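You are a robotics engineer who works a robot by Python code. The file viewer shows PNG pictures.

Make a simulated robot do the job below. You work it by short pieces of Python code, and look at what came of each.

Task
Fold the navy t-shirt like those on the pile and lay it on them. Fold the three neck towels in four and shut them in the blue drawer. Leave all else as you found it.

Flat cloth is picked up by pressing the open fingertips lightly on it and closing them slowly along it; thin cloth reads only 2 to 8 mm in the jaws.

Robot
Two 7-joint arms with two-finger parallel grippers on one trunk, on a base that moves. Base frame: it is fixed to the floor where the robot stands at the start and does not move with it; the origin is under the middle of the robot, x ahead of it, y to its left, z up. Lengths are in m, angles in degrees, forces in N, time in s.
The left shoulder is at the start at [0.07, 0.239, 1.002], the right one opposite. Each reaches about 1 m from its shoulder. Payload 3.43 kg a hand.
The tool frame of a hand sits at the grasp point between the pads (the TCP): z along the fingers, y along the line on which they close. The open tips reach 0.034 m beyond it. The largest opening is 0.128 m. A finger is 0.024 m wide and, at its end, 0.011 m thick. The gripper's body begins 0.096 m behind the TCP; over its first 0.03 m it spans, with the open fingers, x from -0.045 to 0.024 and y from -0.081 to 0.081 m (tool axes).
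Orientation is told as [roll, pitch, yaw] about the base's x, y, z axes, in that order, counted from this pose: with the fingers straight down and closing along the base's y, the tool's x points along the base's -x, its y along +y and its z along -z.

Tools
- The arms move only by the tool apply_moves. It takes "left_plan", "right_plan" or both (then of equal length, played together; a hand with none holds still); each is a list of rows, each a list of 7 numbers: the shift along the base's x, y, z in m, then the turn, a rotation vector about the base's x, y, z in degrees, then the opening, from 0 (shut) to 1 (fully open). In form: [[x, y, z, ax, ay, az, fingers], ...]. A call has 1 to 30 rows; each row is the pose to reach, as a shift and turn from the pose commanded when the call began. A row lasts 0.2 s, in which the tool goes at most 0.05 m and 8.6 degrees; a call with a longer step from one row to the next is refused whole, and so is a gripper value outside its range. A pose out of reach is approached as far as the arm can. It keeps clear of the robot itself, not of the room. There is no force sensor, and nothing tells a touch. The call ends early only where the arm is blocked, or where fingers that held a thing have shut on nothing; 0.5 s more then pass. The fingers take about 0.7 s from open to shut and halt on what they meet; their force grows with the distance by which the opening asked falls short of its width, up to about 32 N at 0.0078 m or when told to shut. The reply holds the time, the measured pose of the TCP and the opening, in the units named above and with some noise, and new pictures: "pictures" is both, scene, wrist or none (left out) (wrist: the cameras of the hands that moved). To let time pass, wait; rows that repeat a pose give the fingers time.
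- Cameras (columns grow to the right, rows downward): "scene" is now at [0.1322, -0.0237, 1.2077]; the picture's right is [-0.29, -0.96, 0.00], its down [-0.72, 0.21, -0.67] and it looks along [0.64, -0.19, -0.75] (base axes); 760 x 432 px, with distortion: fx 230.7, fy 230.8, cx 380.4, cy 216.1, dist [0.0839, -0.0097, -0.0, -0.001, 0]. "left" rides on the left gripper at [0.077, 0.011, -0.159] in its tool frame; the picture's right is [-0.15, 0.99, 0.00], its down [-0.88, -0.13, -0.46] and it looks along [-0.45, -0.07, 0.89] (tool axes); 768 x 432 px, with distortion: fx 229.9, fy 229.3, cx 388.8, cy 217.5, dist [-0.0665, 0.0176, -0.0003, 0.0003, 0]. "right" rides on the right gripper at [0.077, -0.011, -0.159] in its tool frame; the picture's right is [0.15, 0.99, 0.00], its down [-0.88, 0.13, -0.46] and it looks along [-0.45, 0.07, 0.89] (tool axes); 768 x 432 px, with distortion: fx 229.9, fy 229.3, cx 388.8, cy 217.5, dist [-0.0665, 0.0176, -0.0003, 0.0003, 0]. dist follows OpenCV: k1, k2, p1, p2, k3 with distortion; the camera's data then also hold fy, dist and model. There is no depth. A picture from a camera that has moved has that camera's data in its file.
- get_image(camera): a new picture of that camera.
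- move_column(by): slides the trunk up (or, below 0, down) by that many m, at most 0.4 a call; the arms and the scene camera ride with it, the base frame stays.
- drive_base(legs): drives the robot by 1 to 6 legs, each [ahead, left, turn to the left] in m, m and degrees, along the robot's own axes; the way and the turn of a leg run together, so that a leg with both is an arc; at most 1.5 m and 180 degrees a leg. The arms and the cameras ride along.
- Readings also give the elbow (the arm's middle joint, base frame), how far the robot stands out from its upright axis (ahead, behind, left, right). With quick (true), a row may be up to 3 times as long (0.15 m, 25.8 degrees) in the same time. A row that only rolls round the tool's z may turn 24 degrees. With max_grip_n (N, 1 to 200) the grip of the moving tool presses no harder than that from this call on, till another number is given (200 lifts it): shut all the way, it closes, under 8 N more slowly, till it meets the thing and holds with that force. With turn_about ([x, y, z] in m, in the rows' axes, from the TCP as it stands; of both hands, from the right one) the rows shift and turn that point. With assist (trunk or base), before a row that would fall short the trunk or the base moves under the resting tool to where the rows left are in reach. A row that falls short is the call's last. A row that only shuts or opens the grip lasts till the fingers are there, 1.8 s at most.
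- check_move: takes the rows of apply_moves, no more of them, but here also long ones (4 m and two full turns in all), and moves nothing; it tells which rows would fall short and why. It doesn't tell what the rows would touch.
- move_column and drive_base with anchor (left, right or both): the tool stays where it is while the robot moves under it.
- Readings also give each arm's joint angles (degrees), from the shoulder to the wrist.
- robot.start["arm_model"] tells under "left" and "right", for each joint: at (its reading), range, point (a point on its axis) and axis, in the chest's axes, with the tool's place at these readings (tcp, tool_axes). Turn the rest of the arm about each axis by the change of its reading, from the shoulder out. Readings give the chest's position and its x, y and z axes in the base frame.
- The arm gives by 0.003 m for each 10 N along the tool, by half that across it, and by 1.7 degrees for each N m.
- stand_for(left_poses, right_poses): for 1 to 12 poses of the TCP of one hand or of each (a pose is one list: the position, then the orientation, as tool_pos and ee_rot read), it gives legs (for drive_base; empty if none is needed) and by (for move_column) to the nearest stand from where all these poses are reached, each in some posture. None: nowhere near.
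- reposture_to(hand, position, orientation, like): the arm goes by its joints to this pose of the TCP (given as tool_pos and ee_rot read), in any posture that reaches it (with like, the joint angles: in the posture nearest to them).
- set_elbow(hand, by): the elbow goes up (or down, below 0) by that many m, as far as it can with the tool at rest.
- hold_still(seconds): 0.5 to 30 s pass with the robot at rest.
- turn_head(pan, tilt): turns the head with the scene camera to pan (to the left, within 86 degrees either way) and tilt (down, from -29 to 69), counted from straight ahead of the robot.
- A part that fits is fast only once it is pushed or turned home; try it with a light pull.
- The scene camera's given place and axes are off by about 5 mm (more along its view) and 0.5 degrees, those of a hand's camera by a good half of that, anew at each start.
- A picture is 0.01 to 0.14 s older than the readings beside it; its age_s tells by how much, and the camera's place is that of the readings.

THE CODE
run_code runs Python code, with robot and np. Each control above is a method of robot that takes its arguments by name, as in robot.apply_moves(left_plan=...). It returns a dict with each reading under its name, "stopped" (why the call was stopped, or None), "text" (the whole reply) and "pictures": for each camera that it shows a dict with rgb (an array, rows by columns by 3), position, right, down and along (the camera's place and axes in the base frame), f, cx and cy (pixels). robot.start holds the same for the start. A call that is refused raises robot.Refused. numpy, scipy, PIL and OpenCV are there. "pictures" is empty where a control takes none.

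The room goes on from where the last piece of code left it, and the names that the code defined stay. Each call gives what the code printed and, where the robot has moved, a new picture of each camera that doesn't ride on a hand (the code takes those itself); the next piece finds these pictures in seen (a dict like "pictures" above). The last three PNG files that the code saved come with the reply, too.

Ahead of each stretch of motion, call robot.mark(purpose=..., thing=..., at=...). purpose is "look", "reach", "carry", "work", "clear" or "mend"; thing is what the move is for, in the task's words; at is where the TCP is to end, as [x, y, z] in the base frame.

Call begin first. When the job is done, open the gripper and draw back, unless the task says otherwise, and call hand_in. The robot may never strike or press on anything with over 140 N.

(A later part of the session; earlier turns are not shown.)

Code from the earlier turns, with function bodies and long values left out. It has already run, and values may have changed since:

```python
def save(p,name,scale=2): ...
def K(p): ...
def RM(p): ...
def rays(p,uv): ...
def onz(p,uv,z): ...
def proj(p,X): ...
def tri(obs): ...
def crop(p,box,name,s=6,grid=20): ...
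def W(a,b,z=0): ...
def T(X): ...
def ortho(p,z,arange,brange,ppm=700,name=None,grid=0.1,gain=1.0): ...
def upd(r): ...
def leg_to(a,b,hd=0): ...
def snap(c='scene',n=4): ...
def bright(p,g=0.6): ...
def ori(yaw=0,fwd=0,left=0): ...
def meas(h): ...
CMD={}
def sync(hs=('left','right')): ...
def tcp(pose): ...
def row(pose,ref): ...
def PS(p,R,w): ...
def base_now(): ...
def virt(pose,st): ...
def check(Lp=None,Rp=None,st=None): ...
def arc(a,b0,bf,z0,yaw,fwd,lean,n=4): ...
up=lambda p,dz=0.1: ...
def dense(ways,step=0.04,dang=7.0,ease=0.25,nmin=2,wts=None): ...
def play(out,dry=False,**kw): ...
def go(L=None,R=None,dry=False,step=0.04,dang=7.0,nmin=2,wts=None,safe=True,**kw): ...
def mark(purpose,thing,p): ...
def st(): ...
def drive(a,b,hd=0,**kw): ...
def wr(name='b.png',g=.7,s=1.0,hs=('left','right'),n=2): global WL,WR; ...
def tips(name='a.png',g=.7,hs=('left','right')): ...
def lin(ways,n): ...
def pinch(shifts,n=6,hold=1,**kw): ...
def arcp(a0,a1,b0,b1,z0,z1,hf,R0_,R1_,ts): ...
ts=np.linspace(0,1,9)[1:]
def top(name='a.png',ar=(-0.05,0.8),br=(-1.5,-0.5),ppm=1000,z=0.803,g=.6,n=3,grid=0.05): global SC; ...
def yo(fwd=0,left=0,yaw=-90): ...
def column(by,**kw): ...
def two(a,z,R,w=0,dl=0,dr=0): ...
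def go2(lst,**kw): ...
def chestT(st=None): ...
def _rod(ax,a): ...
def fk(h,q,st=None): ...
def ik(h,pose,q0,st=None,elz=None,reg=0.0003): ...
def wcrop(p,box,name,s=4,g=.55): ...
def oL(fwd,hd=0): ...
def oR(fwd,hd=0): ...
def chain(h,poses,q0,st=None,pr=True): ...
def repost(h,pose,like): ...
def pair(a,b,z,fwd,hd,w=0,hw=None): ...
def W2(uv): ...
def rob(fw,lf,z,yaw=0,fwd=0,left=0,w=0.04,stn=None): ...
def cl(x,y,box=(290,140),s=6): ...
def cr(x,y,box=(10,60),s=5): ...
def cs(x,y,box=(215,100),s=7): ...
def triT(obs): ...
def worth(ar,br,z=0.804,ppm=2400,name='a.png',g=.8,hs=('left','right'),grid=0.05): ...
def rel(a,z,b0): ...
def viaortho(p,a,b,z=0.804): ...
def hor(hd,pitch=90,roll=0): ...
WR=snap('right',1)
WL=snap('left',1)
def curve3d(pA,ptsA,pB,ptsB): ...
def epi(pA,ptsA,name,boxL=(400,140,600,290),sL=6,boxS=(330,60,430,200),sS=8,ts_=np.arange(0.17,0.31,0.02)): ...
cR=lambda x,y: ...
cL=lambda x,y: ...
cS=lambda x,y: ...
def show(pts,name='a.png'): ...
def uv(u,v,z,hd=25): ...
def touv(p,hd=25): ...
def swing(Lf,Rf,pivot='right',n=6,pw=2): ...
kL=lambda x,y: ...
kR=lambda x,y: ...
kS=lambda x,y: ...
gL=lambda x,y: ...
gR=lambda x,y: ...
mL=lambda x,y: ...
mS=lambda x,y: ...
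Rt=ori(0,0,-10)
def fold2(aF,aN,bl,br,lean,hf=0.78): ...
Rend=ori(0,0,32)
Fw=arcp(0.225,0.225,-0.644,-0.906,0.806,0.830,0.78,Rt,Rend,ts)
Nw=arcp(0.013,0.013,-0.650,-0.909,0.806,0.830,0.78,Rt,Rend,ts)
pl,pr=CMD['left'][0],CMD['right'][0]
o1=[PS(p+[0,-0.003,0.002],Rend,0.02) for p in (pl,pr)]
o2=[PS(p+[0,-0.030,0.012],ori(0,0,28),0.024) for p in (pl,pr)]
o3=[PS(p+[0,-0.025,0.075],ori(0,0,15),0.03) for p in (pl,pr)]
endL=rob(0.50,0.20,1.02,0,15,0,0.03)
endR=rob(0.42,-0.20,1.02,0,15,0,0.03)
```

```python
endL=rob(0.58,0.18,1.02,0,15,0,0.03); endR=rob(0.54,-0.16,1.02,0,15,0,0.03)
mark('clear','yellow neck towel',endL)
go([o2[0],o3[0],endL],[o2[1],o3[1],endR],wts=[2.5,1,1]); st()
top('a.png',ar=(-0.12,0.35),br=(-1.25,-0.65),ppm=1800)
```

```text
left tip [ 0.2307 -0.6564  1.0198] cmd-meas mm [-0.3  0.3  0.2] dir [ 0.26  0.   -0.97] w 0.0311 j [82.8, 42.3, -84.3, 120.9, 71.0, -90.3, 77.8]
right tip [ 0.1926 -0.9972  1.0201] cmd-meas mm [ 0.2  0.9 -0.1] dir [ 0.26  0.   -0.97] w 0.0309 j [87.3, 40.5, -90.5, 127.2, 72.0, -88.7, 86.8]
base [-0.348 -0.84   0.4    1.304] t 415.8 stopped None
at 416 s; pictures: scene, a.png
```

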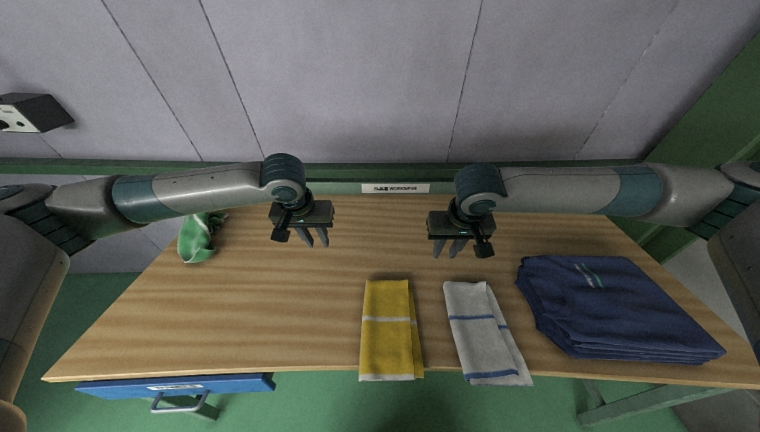

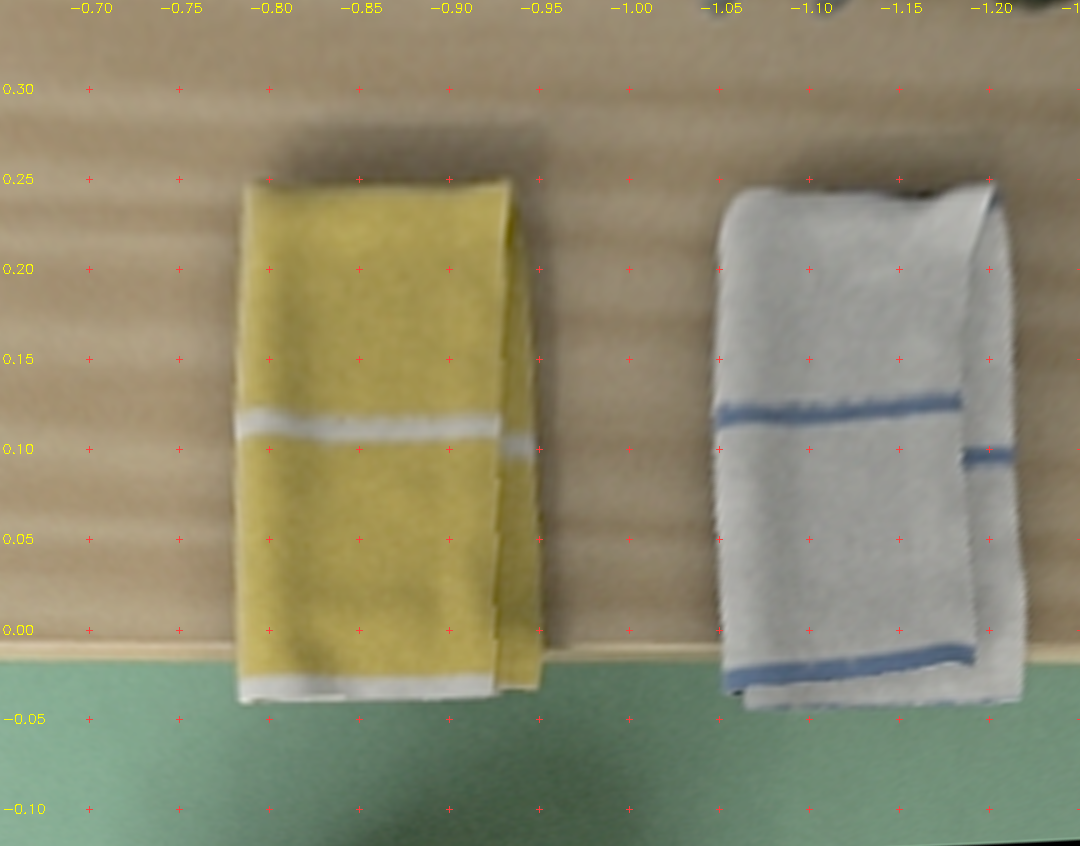

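```python
wr(n=3); worth((-0.08,0.3),((-1.0,-0.72),(-1.0,-0.72)),ppm=2400,name='a.png',z=0.812)
```

```text
at 416 s; pictures: b.png, a.png
```

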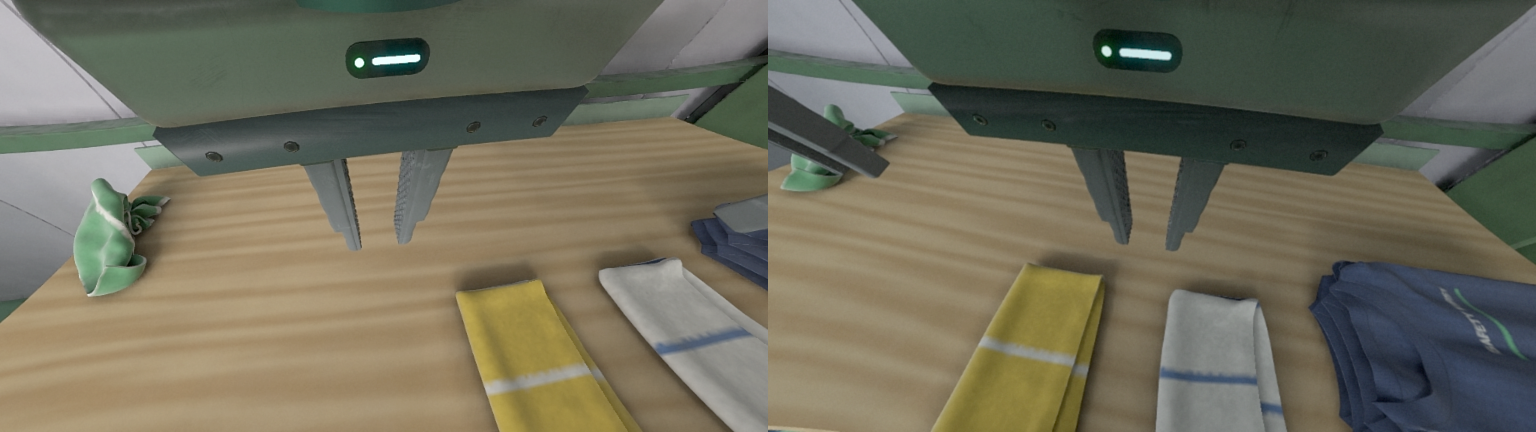

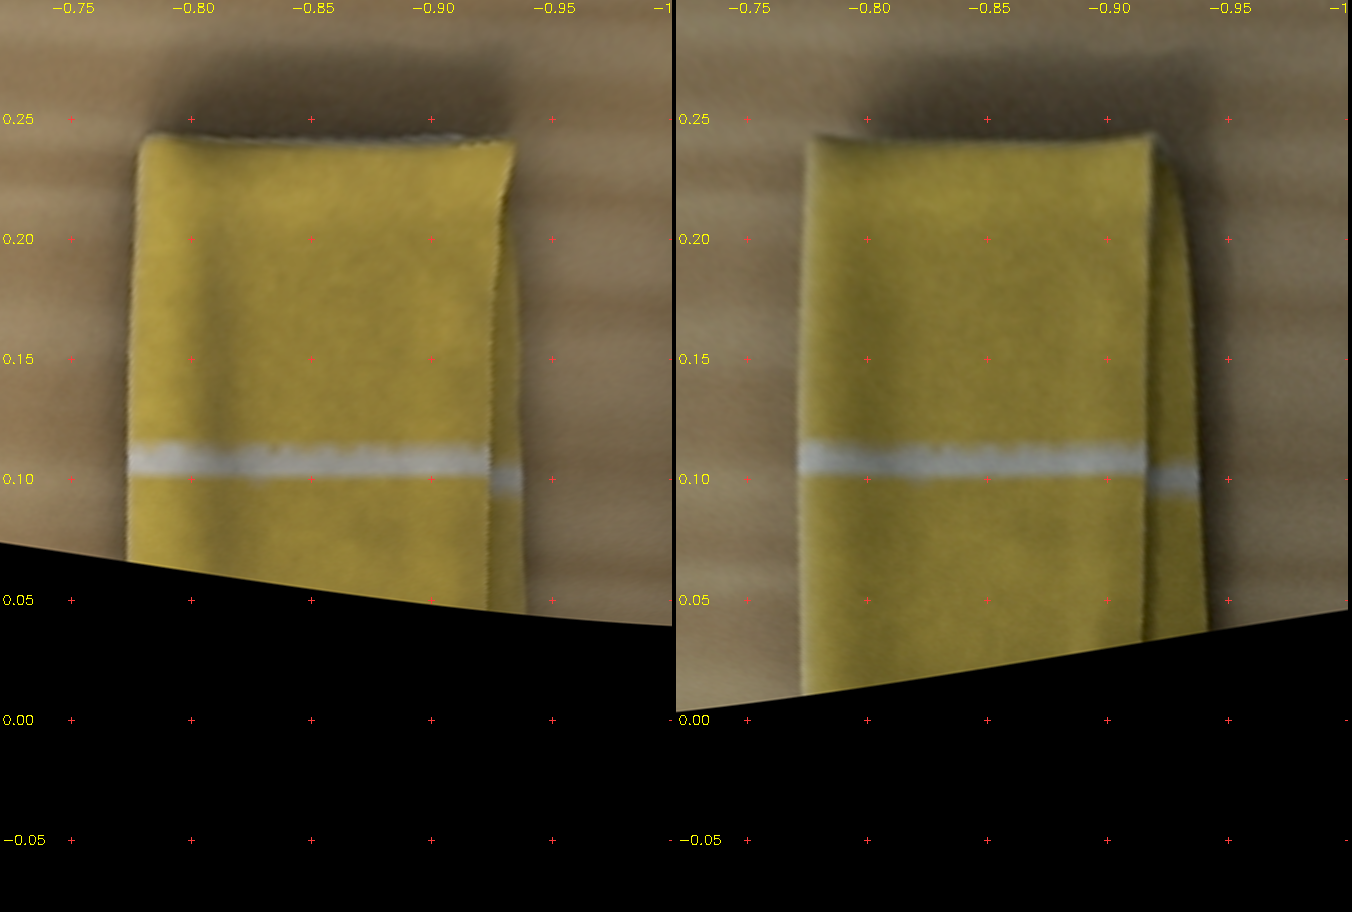

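```python
mark('reach','green neck towel',np.array([0.29,-0.20,1.02]))
drive(-0.29,-0.385,0); st()
wr(n=4); SC=snap('scene',4)
wcrop(WL,(170,140,470,400),'a.png',4,.8)
uvs=proj(SC,W(0.45,-0.12,0.85))[0]; print(uvs); x0,y0=int(uvs[0])-50,int(uvs[1])-50
crop(bright(SC,.7),(x0,y0,x0+100,y0+100),'c.png',9,0); print(x0,y0)
```

```text
left tip [ 0.2945 -0.2152  1.0204] cmd-meas mm [0. 0. 0.] dir [ 0.26 -0.   -0.97] w 0.0311 j [82.8, 42.3, -84.2, 120.9, 71.0, -90.3, 77.8]
right tip [ 0.2511 -0.5553  1.0198] cmd-meas mm [0. 0. 0.] dir [ 0.26 -0.   -0.97] w 0.0309 j [87.3, 40.6, -90.5, 127.2, 72.0, -88.7, 86.8]
base [-0.287 -0.386 -0.4    1.304] t 418.7 stopped None
[307.7318 241.2217]
257 191
at 419 s; pictures: scene, b.png, a.png, c.png
```

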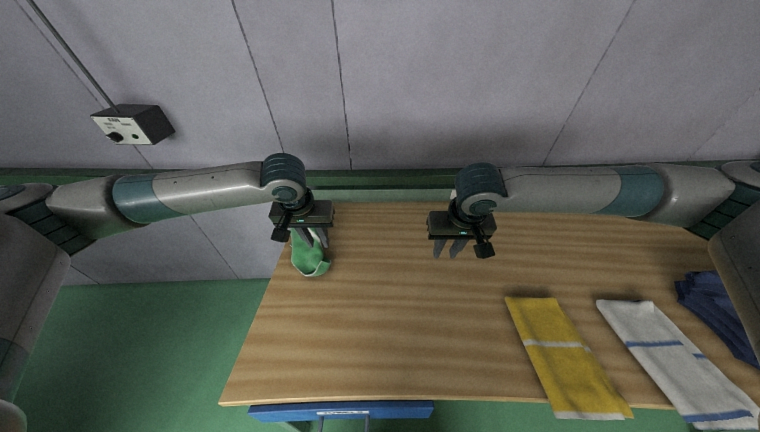

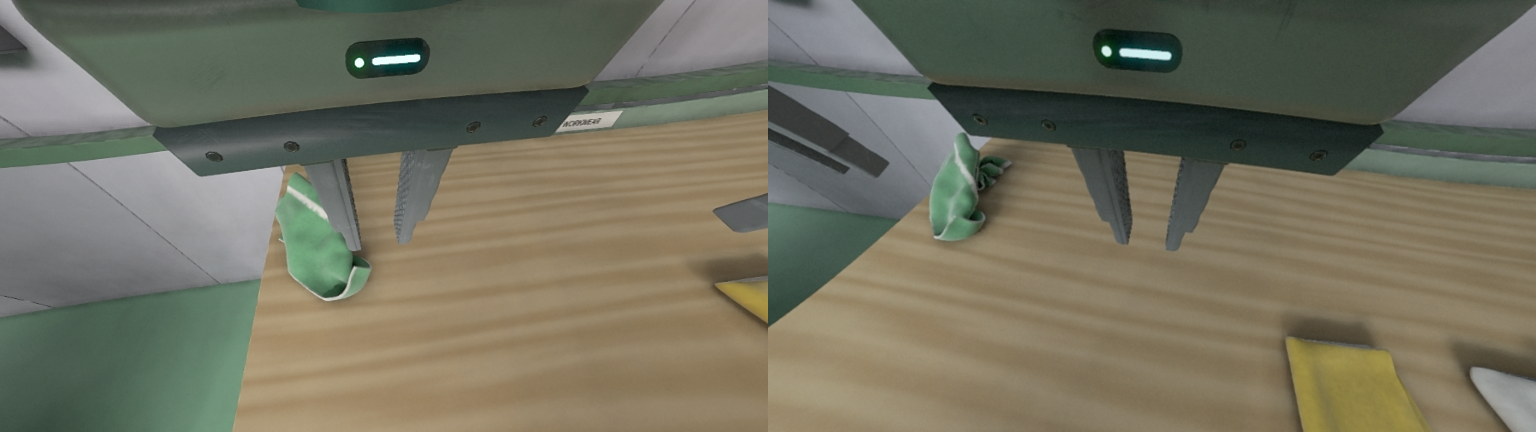

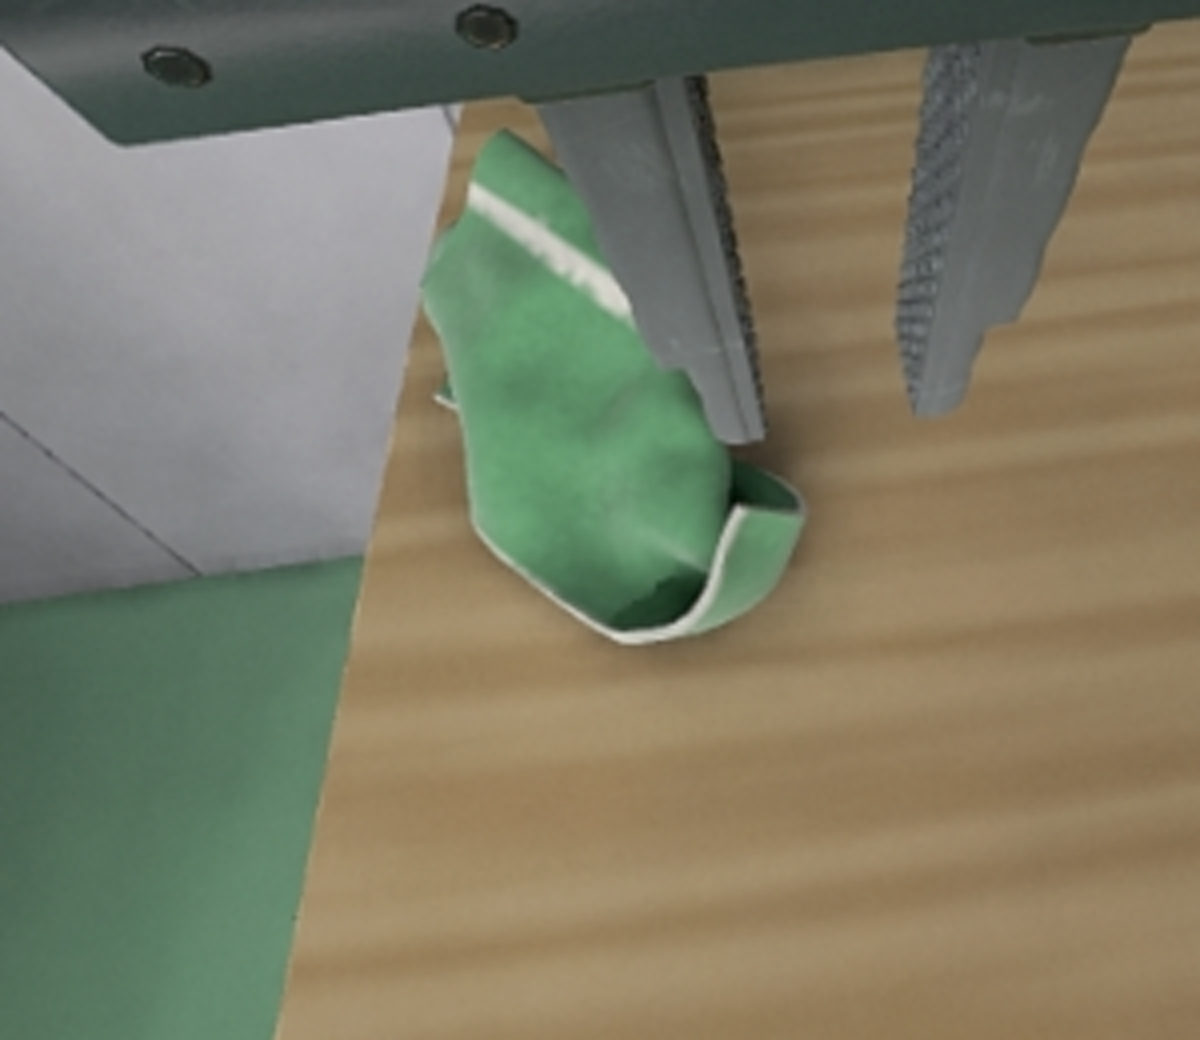

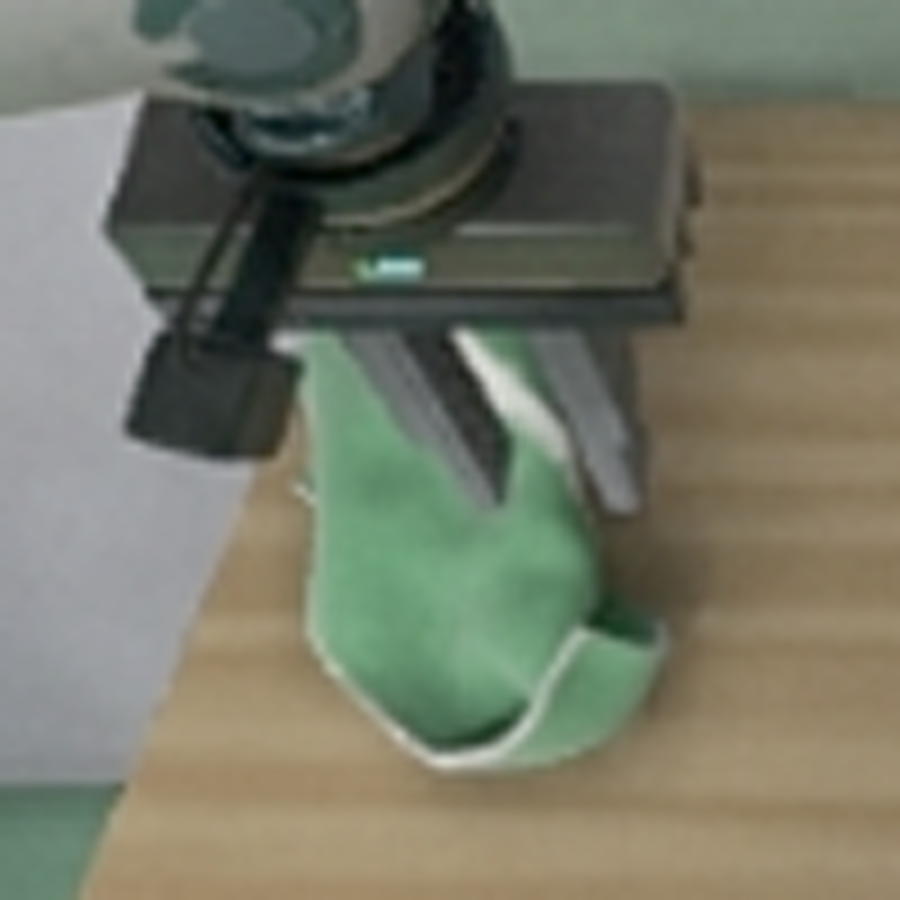

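```python
wr(n=6); wcrop(WL,(265,160,385,310),'a.png',7,.8); wcrop(WR,(145,120,255,250),'b.png',8,.65)
```

```text
at 419 s; pictures: a.png, b.png
```

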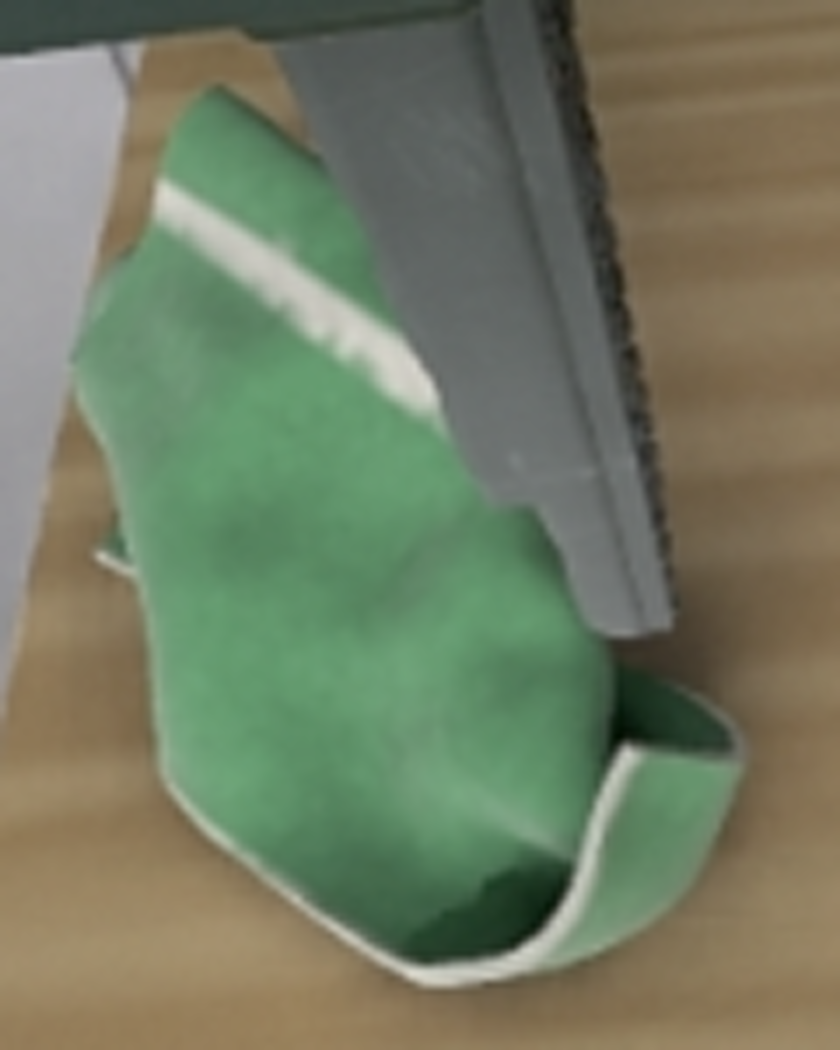

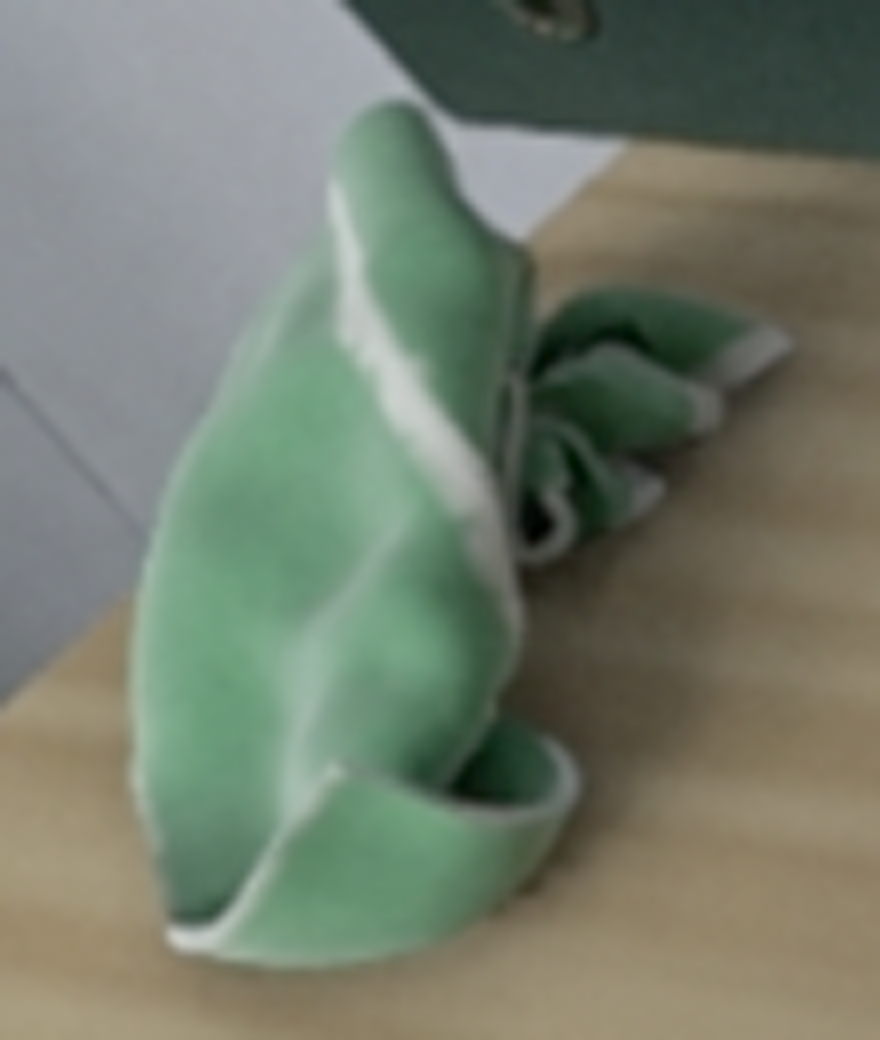

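```python
nL=lambda x,y: cl(x,y,(265,160),7); nR=lambda x,y: cl(x,y,(145,120),8); nS=lambda x,y: cs(x,y,(257,191),9)
print('G1',triT([(WL,nL(630,746)),(WR,nR(335,768)),(SC,nS(585,628))]),triT([(WL,nL(630,746)),(WR,nR(335,768))]))
sR=[nR(*q) for q in ((335,768),(300,812),(265,865),(235,920),(205,940),(172,935),(155,860),(135,770),(135,660),(160,530),(200,430),(260,320),(325,235))]
print(curve3d(WL,[nL(*q) for q in ((612,790),(590,860),(565,920),(510,962),(430,976),(340,920),(250,860),(170,780),(155,660),(130,520),(105,440),(78,370))],WR,sR).round(3))
lR=[nR(*q) for q in ((335,768),(390,785),(450,805),(520,815),(560,805),(575,775),(555,740),(510,715))]
print(curve3d(WL,[nL(*q) for q in ((660,749),(700,755),(738,757),(738,735),(700,700),(650,675))],WR,lR).round(3))
print('bit',triT([(WL,nL(98,552)),(SC,nS(297,485))]))
print('top',triT([(WL,nL(218,88)),(WR,nR(390,103))]))
print('stripe end',triT([(WL,nL(160,198)),(WR,nR(335,195))]))
```

```text
G1 (array([ 0.3548, -0.1841,  0.8587]), [-3.1, -1.2, -1.6, 0.3, -1.9, -0.5]) (array([ 0.3567, -0.1792,  0.8572]), [-0.0, -1.1, -0.3, 0.8])
[[ 0.351 -0.174  0.851  0.014]
 [ 0.339 -0.167  0.843  0.002]
 [ 0.33  -0.159  0.833  0.125]
 [ 0.321 -0.146  0.836  0.079]
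 [ 0.33  -0.124  0.814  0.044]
 [ 0.366 -0.091  0.775  0.057]
 [ 0.401 -0.057  0.75   0.023]
 [ 0.45  -0.019  0.719  0.038]
 [ 0.419 -0.055  0.832  0.071]
 [ 0.454 -0.05   0.849  0.067]
 [ 0.481 -0.041  0.853  0.084]
 [ 0.51  -0.03   0.853  0.044]]
[[ 0.386 -0.184  0.805  0.001]
 [ 0.375 -0.194  0.818  0.026]
 [ 0.345 -0.203  0.869  0.002]
 [ 0.378 -0.204  0.821  0.013]
 [ 0.393 -0.196  0.815  0.007]
 [ 0.403 -0.184  0.815  0.003]]
bit (array([0.5989, 0.0423, 0.6601]), [-1.3, 0.6, -0.8, 0.3])
top (array([ 0.5499, -0.0855,  0.915 ]), [-0.0, -0.4, -0.0, 0.4])
stripe end (array([ 0.5357, -0.0629,  0.8905]), [-0.0, -0.3, -0.0, 0.2])
at 419 s; pictures: none, as the robot has not moved
```

```python
G1=np.array([0.357,-0.179,0.857])
Rg=ori(137,13,-12); dg=Rg.apply([0,0,1]); sdir=np.array([np.cos(np.radians(137)),np.sin(np.radians(137)),0]); nrm=np.array([np.cos(np.radians(47)),np.sin(np.radians(47)),0])
gp=G1+0.02*dg+0.007*sdir-0.003*nrm
preR=PS(gp-0.06*dg,Rg,0.024); print(gp,preR[0])
midR=PS([0.31,-0.36,0.99],ori(70,15,-5),0.026)
waitL=PS([0.20,0.06,1.06],ori(-50,45,-35),0.024)
midL=PS([0.24,-0.03,1.05],ori(-25,30,-15),0.028)
go([midL,waitL],[midR,preR],dry=True)
print(check([waitL,waitL],[preR,PS(gp,Rg,0.024)])['text'])
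```

```text
[ 0.3543 -0.1805  0.8379] [ 0.3409 -0.1682  0.8951]
20 rows: right hand would fall short: row 19, 20 (row 19: joint 2 at its end (1 is at the shoulder); short by 0.004 m and 1.0 degrees; no clear posture reaches the last pose from here; it does with the base 0.071 m ahead and 0.071 to the left and the trunk moved by 0.15; it does with the tool turned by [12.0, -27.0, 6.0] degrees about the base axes; with assist the robot looks for a place from which the rows are in reach)
right hand would fall short: row 1, 2 (row 1: joint 2 at its end (1 is at the shoulder); short by 0.012 m and 4.0 degrees; no clear posture reaches the last pose from here; it does with the base 0.1 m ahead and 0.0 to the left; it does with the tool turned by [12.0, -27.0, 6.0] degrees about the base axes; with assist the robot looks for a place from which the rows are in reach)
at 419 s; pictures: scene
```

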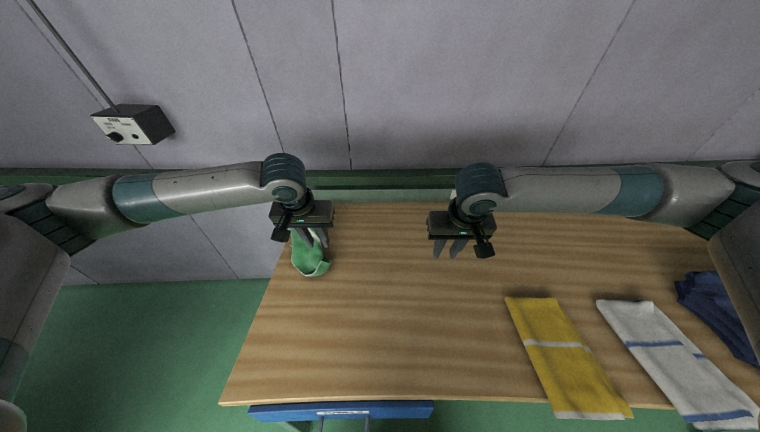

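```python
for lean in (0,8,18):
    Rg=ori(137,lean*0.73,-lean*0.68); dg=Rg.apply([0,0,1]); gp=G1+0.02*dg+0.007*sdir-0.003*nrm
    for stn in (None,(-0.287,-0.27,0,1.304)):
        print(lean,stn,check([waitL]*3,[midR,PS(gp-0.06*dg,Rg,0.024),PS(gp,Rg,0.024)],stn)['text'][:150])
```

```text
0 None every row is in reach
0 (-0.287, -0.27, 0, 1.304) every row is in reach
8 None right hand would fall short: row 3 (row 3: joint 2 at its end (1 is at the shoulder); short by 0.026 m and 0.0 degrees; the last pose is in reach with
8 (-0.287, -0.27, 0, 1.304) every row is in reach
18 None right hand would fall short: row 2, 3 (row 2: joint 2 at its end (1 is at the shoulder); short by 0.014 m and 4.0 degrees; no clear posture reaches th
18 (-0.287, -0.27, 0, 1.304) every row is in reach
at 419 s; pictures: scene
```

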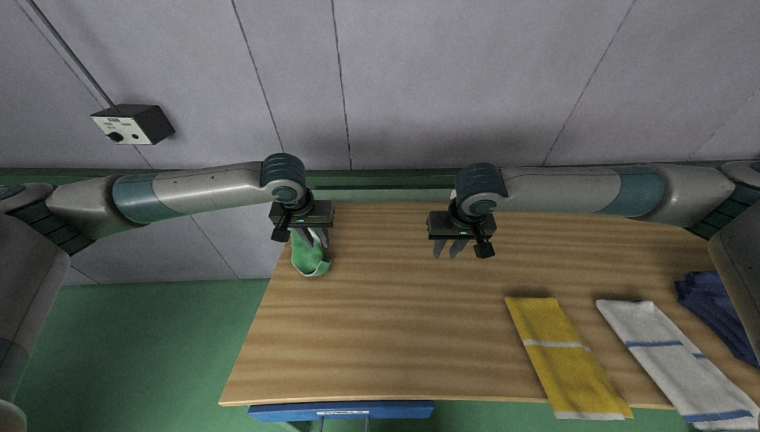

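```python
lean=20
Rg=ori(137,lean*0.73,-lean*0.68); dg=Rg.apply([0,0,1]); gp=G1+0.02*dg+0.007*sdir-0.003*nrm
preR=PS(gp-0.055*dg,Rg,0.024)
mark('reach','green neck towel',preR)
drive(-0.28,-0.26,0)
midR=PS([0.30,-0.28,0.97],ori(75,15,-6),0.026)
waitL=PS([0.24,0.12,1.06],ori(-50,45,-35),0.024); midL=PS([0.28,0.05,1.05],ori(-25,30,-15),0.028)
go([midL,waitL],[midR,preR]); st()
wr(n=4); wcrop(WR,(290,150,470,330),'a.png',5,.65)
```

```text
left tip [0.2399 0.12   1.06  ] cmd-meas mm [ 0.1 -0.  -0. ] dir [ 0.66 -0.52 -0.55] w 0.0252 j [68.1, 97.0, -87.7, 128.3, 93.8, -16.8, -28.6]
right tip [ 0.3412 -0.1687  0.8899] cmd-meas mm [-0.1  0.4  0. ] dir [ 0.24 -0.23 -0.94] w 0.025 j [86.3, -7.6, -111.1, 76.1, 75.6, -81.6, -49.0]
base [-0.283 -0.266  0.     1.304] t 426.3 stopped None
at 426 s; pictures: scene, b.png, a.png
```

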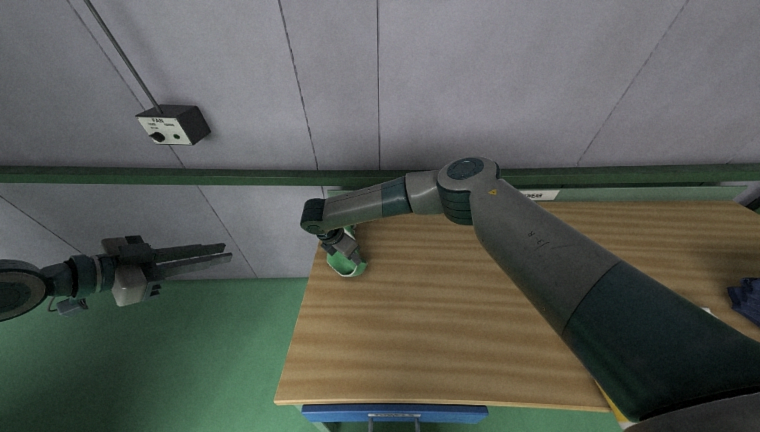

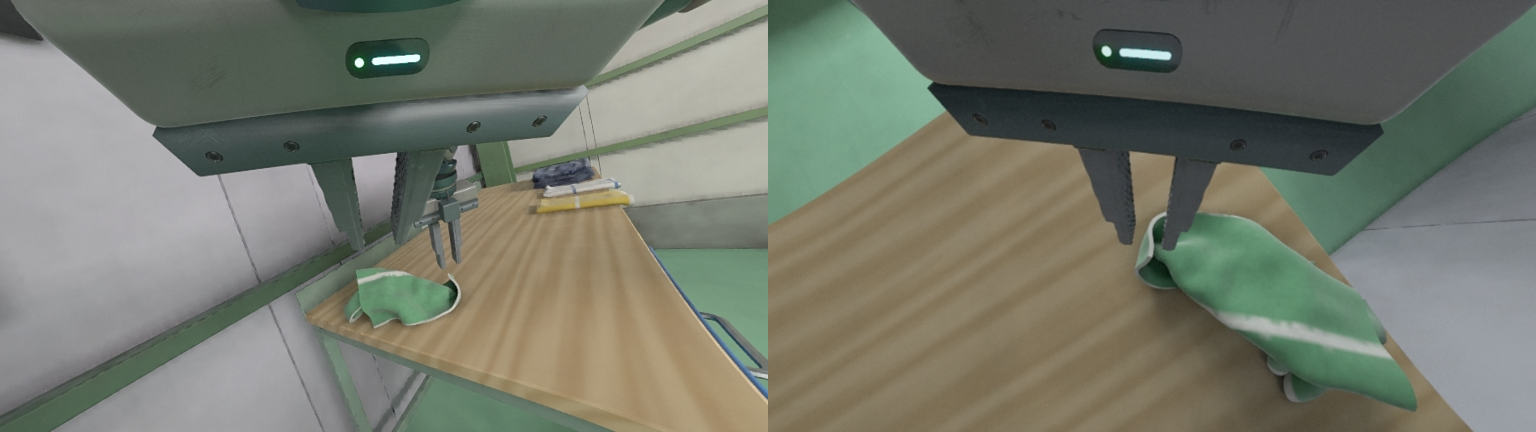

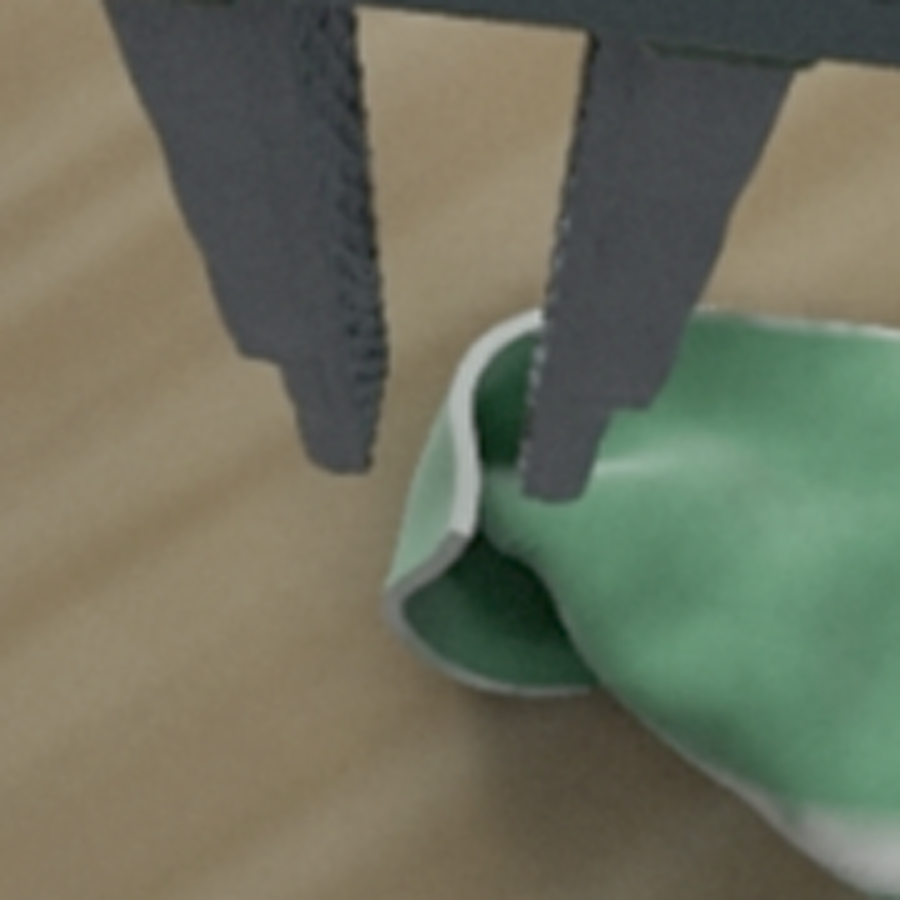

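```python
wcrop(WL,(400,240,480,330),'a.png',11,.75)
qR=lambda x,y: cl(x,y,(290,150),5)
p,R_,w_=CMD['right']
for s in (-1,1):
  for x in (-0.01,0.01):
    q=gp+Rg.apply([x,s*0.012,0]); print(q.round(3),((np.array(W2(proj(WR,W(*q))[0]))-(290,150)+.5)*5).round(),((np.array(W2(proj(WL,W(*q))[0]))-(400,240)+.5)*11).round())
print('G1',((np.array(W2(proj(WR,W(*G1))[0]))-(290,150)+.5)*5).round(),((np.array(W2(proj(WL,W(*G1))[0]))-(400,240)+.5)*11).round())
for z in (0.82,0.83,0.84,0.85):
    X=onz(WR,qR(500,500),z)[0]; print(z,T(X).round(3),((np.array(W2(proj(WL,X)[0]))-(400,240)+.5)*11).round())
```

```text
[ 0.356 -0.166  0.835] [504. 480.] [524. 497.]
[ 0.37  -0.179  0.842] [493. 566.] [482. 434.]
[ 0.34  -0.183  0.835] [400. 465.] [629. 459.]
[ 0.354 -0.196  0.842] [385. 550.] [584. 398.]
G1 [455. 520.] [520. 372.]
0.82 [ 0.36 -0.17  0.82] [533. 549.]
0.83 [ 0.359 -0.169  0.83 ] [522. 508.]
0.84 [ 0.359 -0.169  0.84 ] [511. 466.]
0.85 [ 0.359 -0.169  0.85 ] [500. 424.]
at 426 s; pictures: a.png
```

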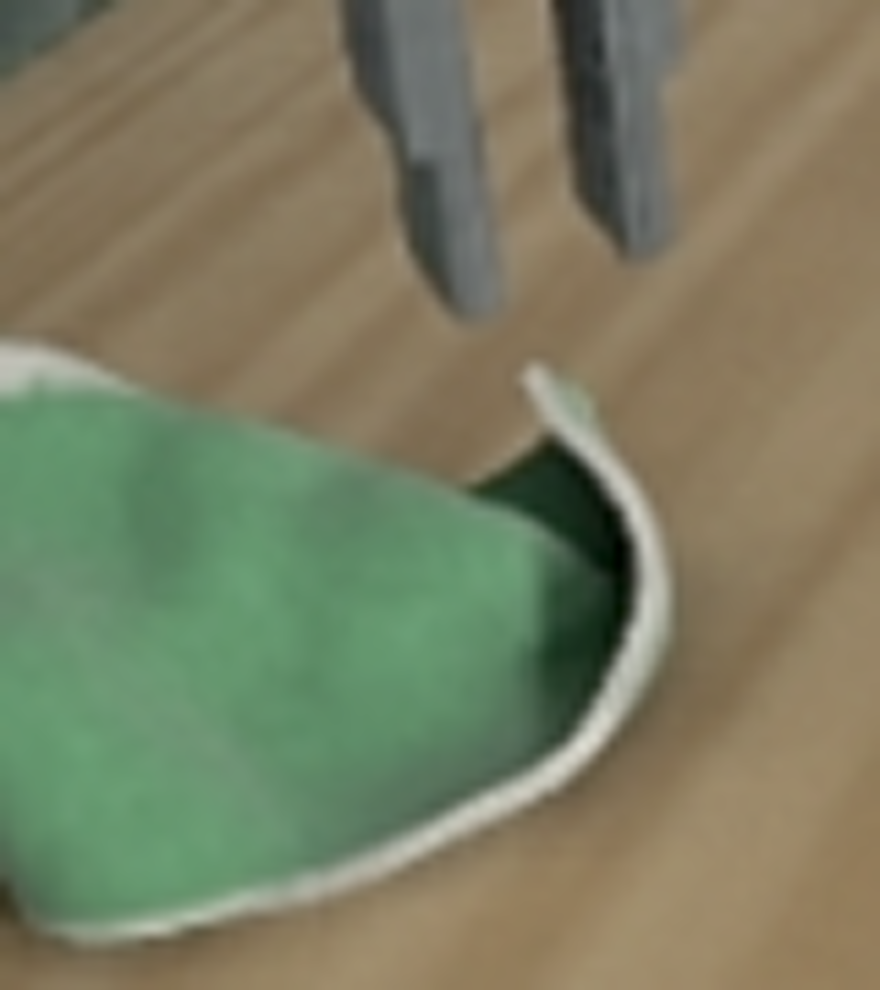

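```python
gp=G1+0.021*dg+0.006*sdir-0.0055*nrm
g=PS(gp,Rg,0.028)
mark('reach','green neck towel',g)
go(R=[g],step=0.018)
pinch({'right':0.001*nrm},n=3,hold=2); st()
wr(n=2); wcrop(WR,(290,150,470,330),'a.png',5,.65); wcrop(WL,(400,240,480,330),'b.png',9,.75)
```

```text
left tip [0.24   0.1202 1.0595] cmd-meas mm [ 0.  -0.2  0.5] dir [ 0.66 -0.52 -0.55] w 0.0252 j [68.1, 96.9, -87.7, 128.3, 93.9, -16.8, -28.6]
right tip [ 0.3544 -0.1824  0.837 ] cmd-meas mm [ 0.3 -0.7  0.3] dir [ 0.24 -0.23 -0.94] w 0.0029 j [82.1, -7.5, -114.2, 71.4, 72.8, -77.3, -51.1]
base [-0.283 -0.266  0.     1.304] t 430.4 stopped None
at 430 s; pictures: scene, a.png, b.png
```

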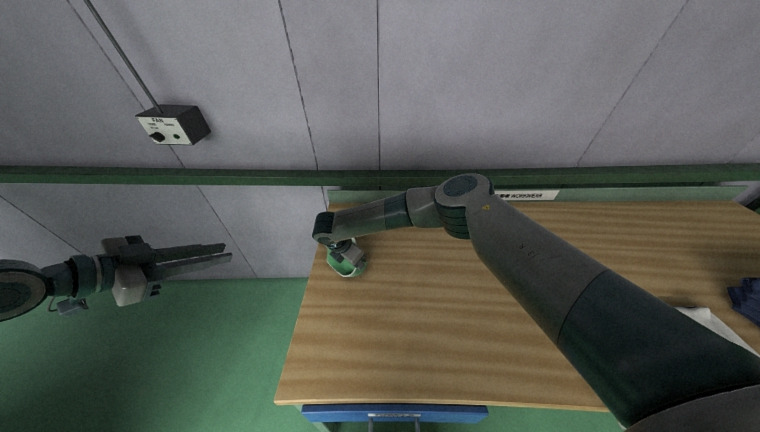

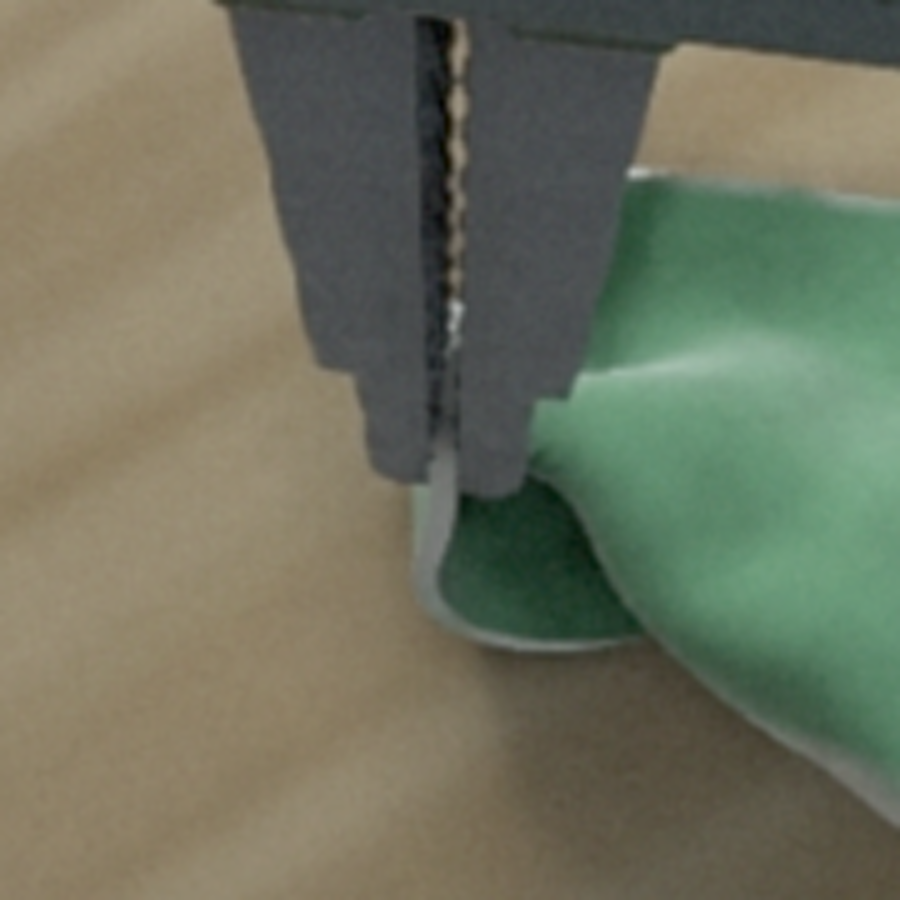

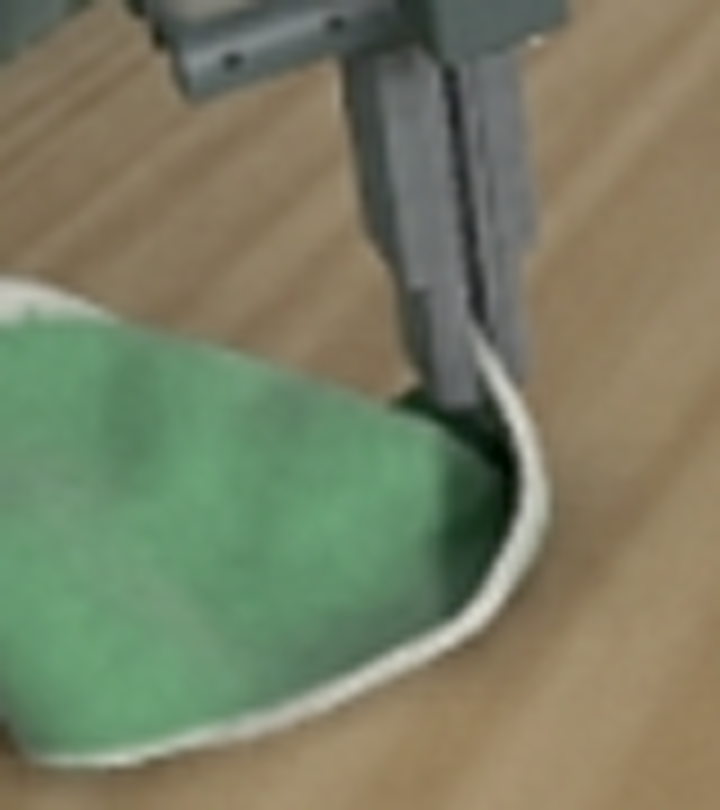

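```python
Rw=[PS([0.36,-0.20,0.98],ori(125,18,-10),0),PS([0.39,-0.27,1.22],ori(105,32,-5),0),PS([0.42,-0.33,1.44],oR(50,0),0)]
Lw=[PS([0.25,0.09,1.08],ori(-42,52,-35),0.024),PS([0.27,0.0,1.14],hor(-45,75,-15),0.024),PS([0.325,-0.19,1.205],hor(-42,90,0),0.024)]
mark('carry','green neck towel',Rw[-1])
go(Lw,Rw,step=0.035); robot.hold_still(seconds=1.5); st()
wr(n=1); SC=snap('scene',2); crop(bright(SC,.7),(320,30,480,290),'a.png',4,0)
```

```text
left tip [ 0.3251 -0.1898  1.205 ] cmd-meas mm [-0.1 -0.2 -0. ] dir [ 0.74 -0.67  0.  ] w 0.0252 j [43.8, 51.2, -52.4, 137.9, 7.0, -36.4, 57.7]
right tip [ 0.4195 -0.33    1.4401] cmd-meas mm [ 0.5  0.  -0.1] dir [ 0.76  0.   -0.65] w 0.0027 j [124.7, 23.9, -87.3, 98.9, 75.7, -88.4, -15.4]
base [-0.283 -0.266  0.     1.304] t 435.4 stopped None
at 440 s; pictures: scene, b.png, a.png
```

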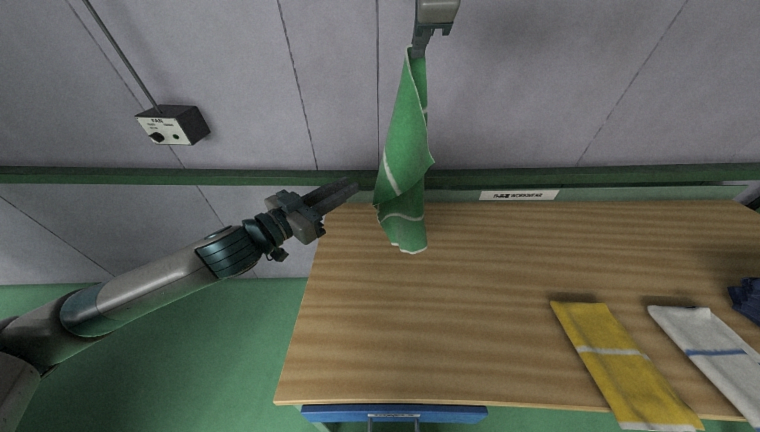

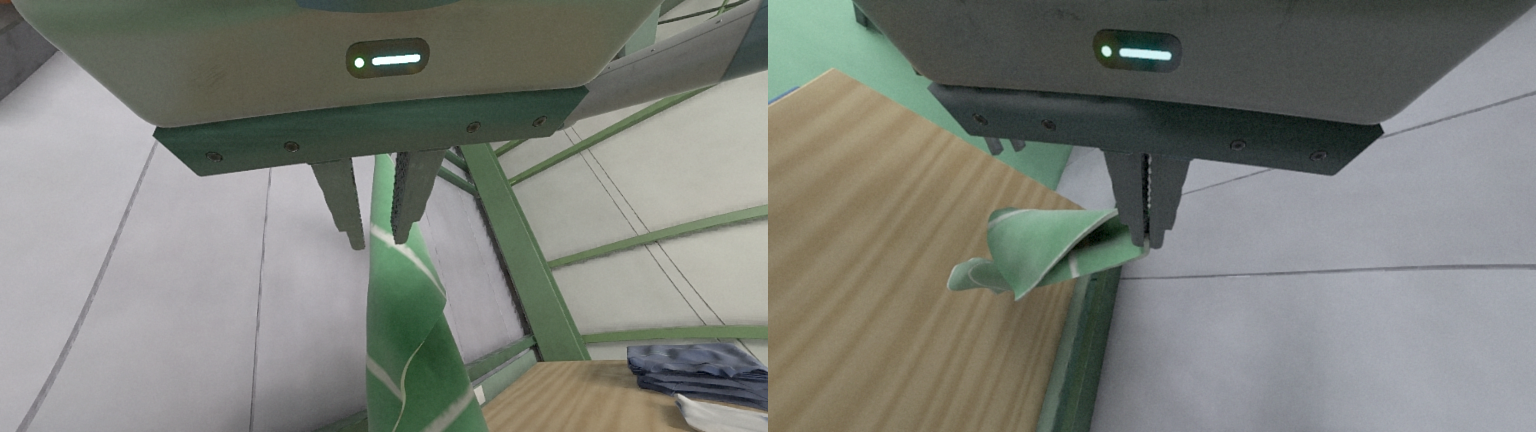

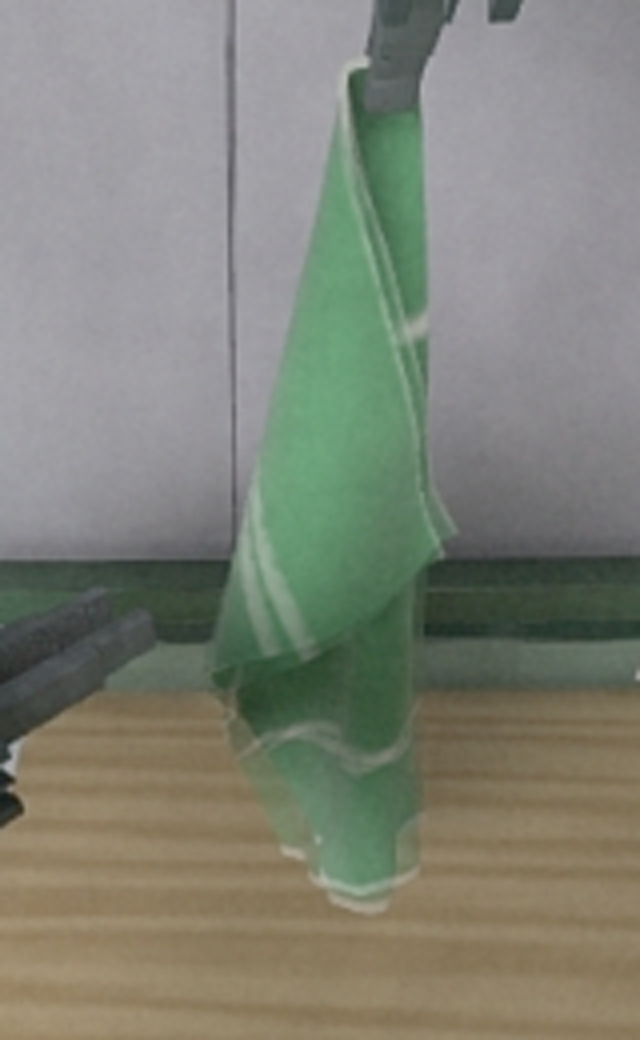

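```python
wr(n=1); SC=snap('scene',1); a_=wcrop(WR,(170,170,400,320),None,3,.8)
wr(n=2); SC=snap('scene',2)
crop(bright(SC,.7),(350,30,470,270),'a.png',5,0); wcrop(WR,(170,170,400,320),'b.png',5,.8); wcrop(WL,(340,140,500,430),'c.png',4,.65)
```

```text
at 446 s; pictures: a.png, b.png, c.png
```

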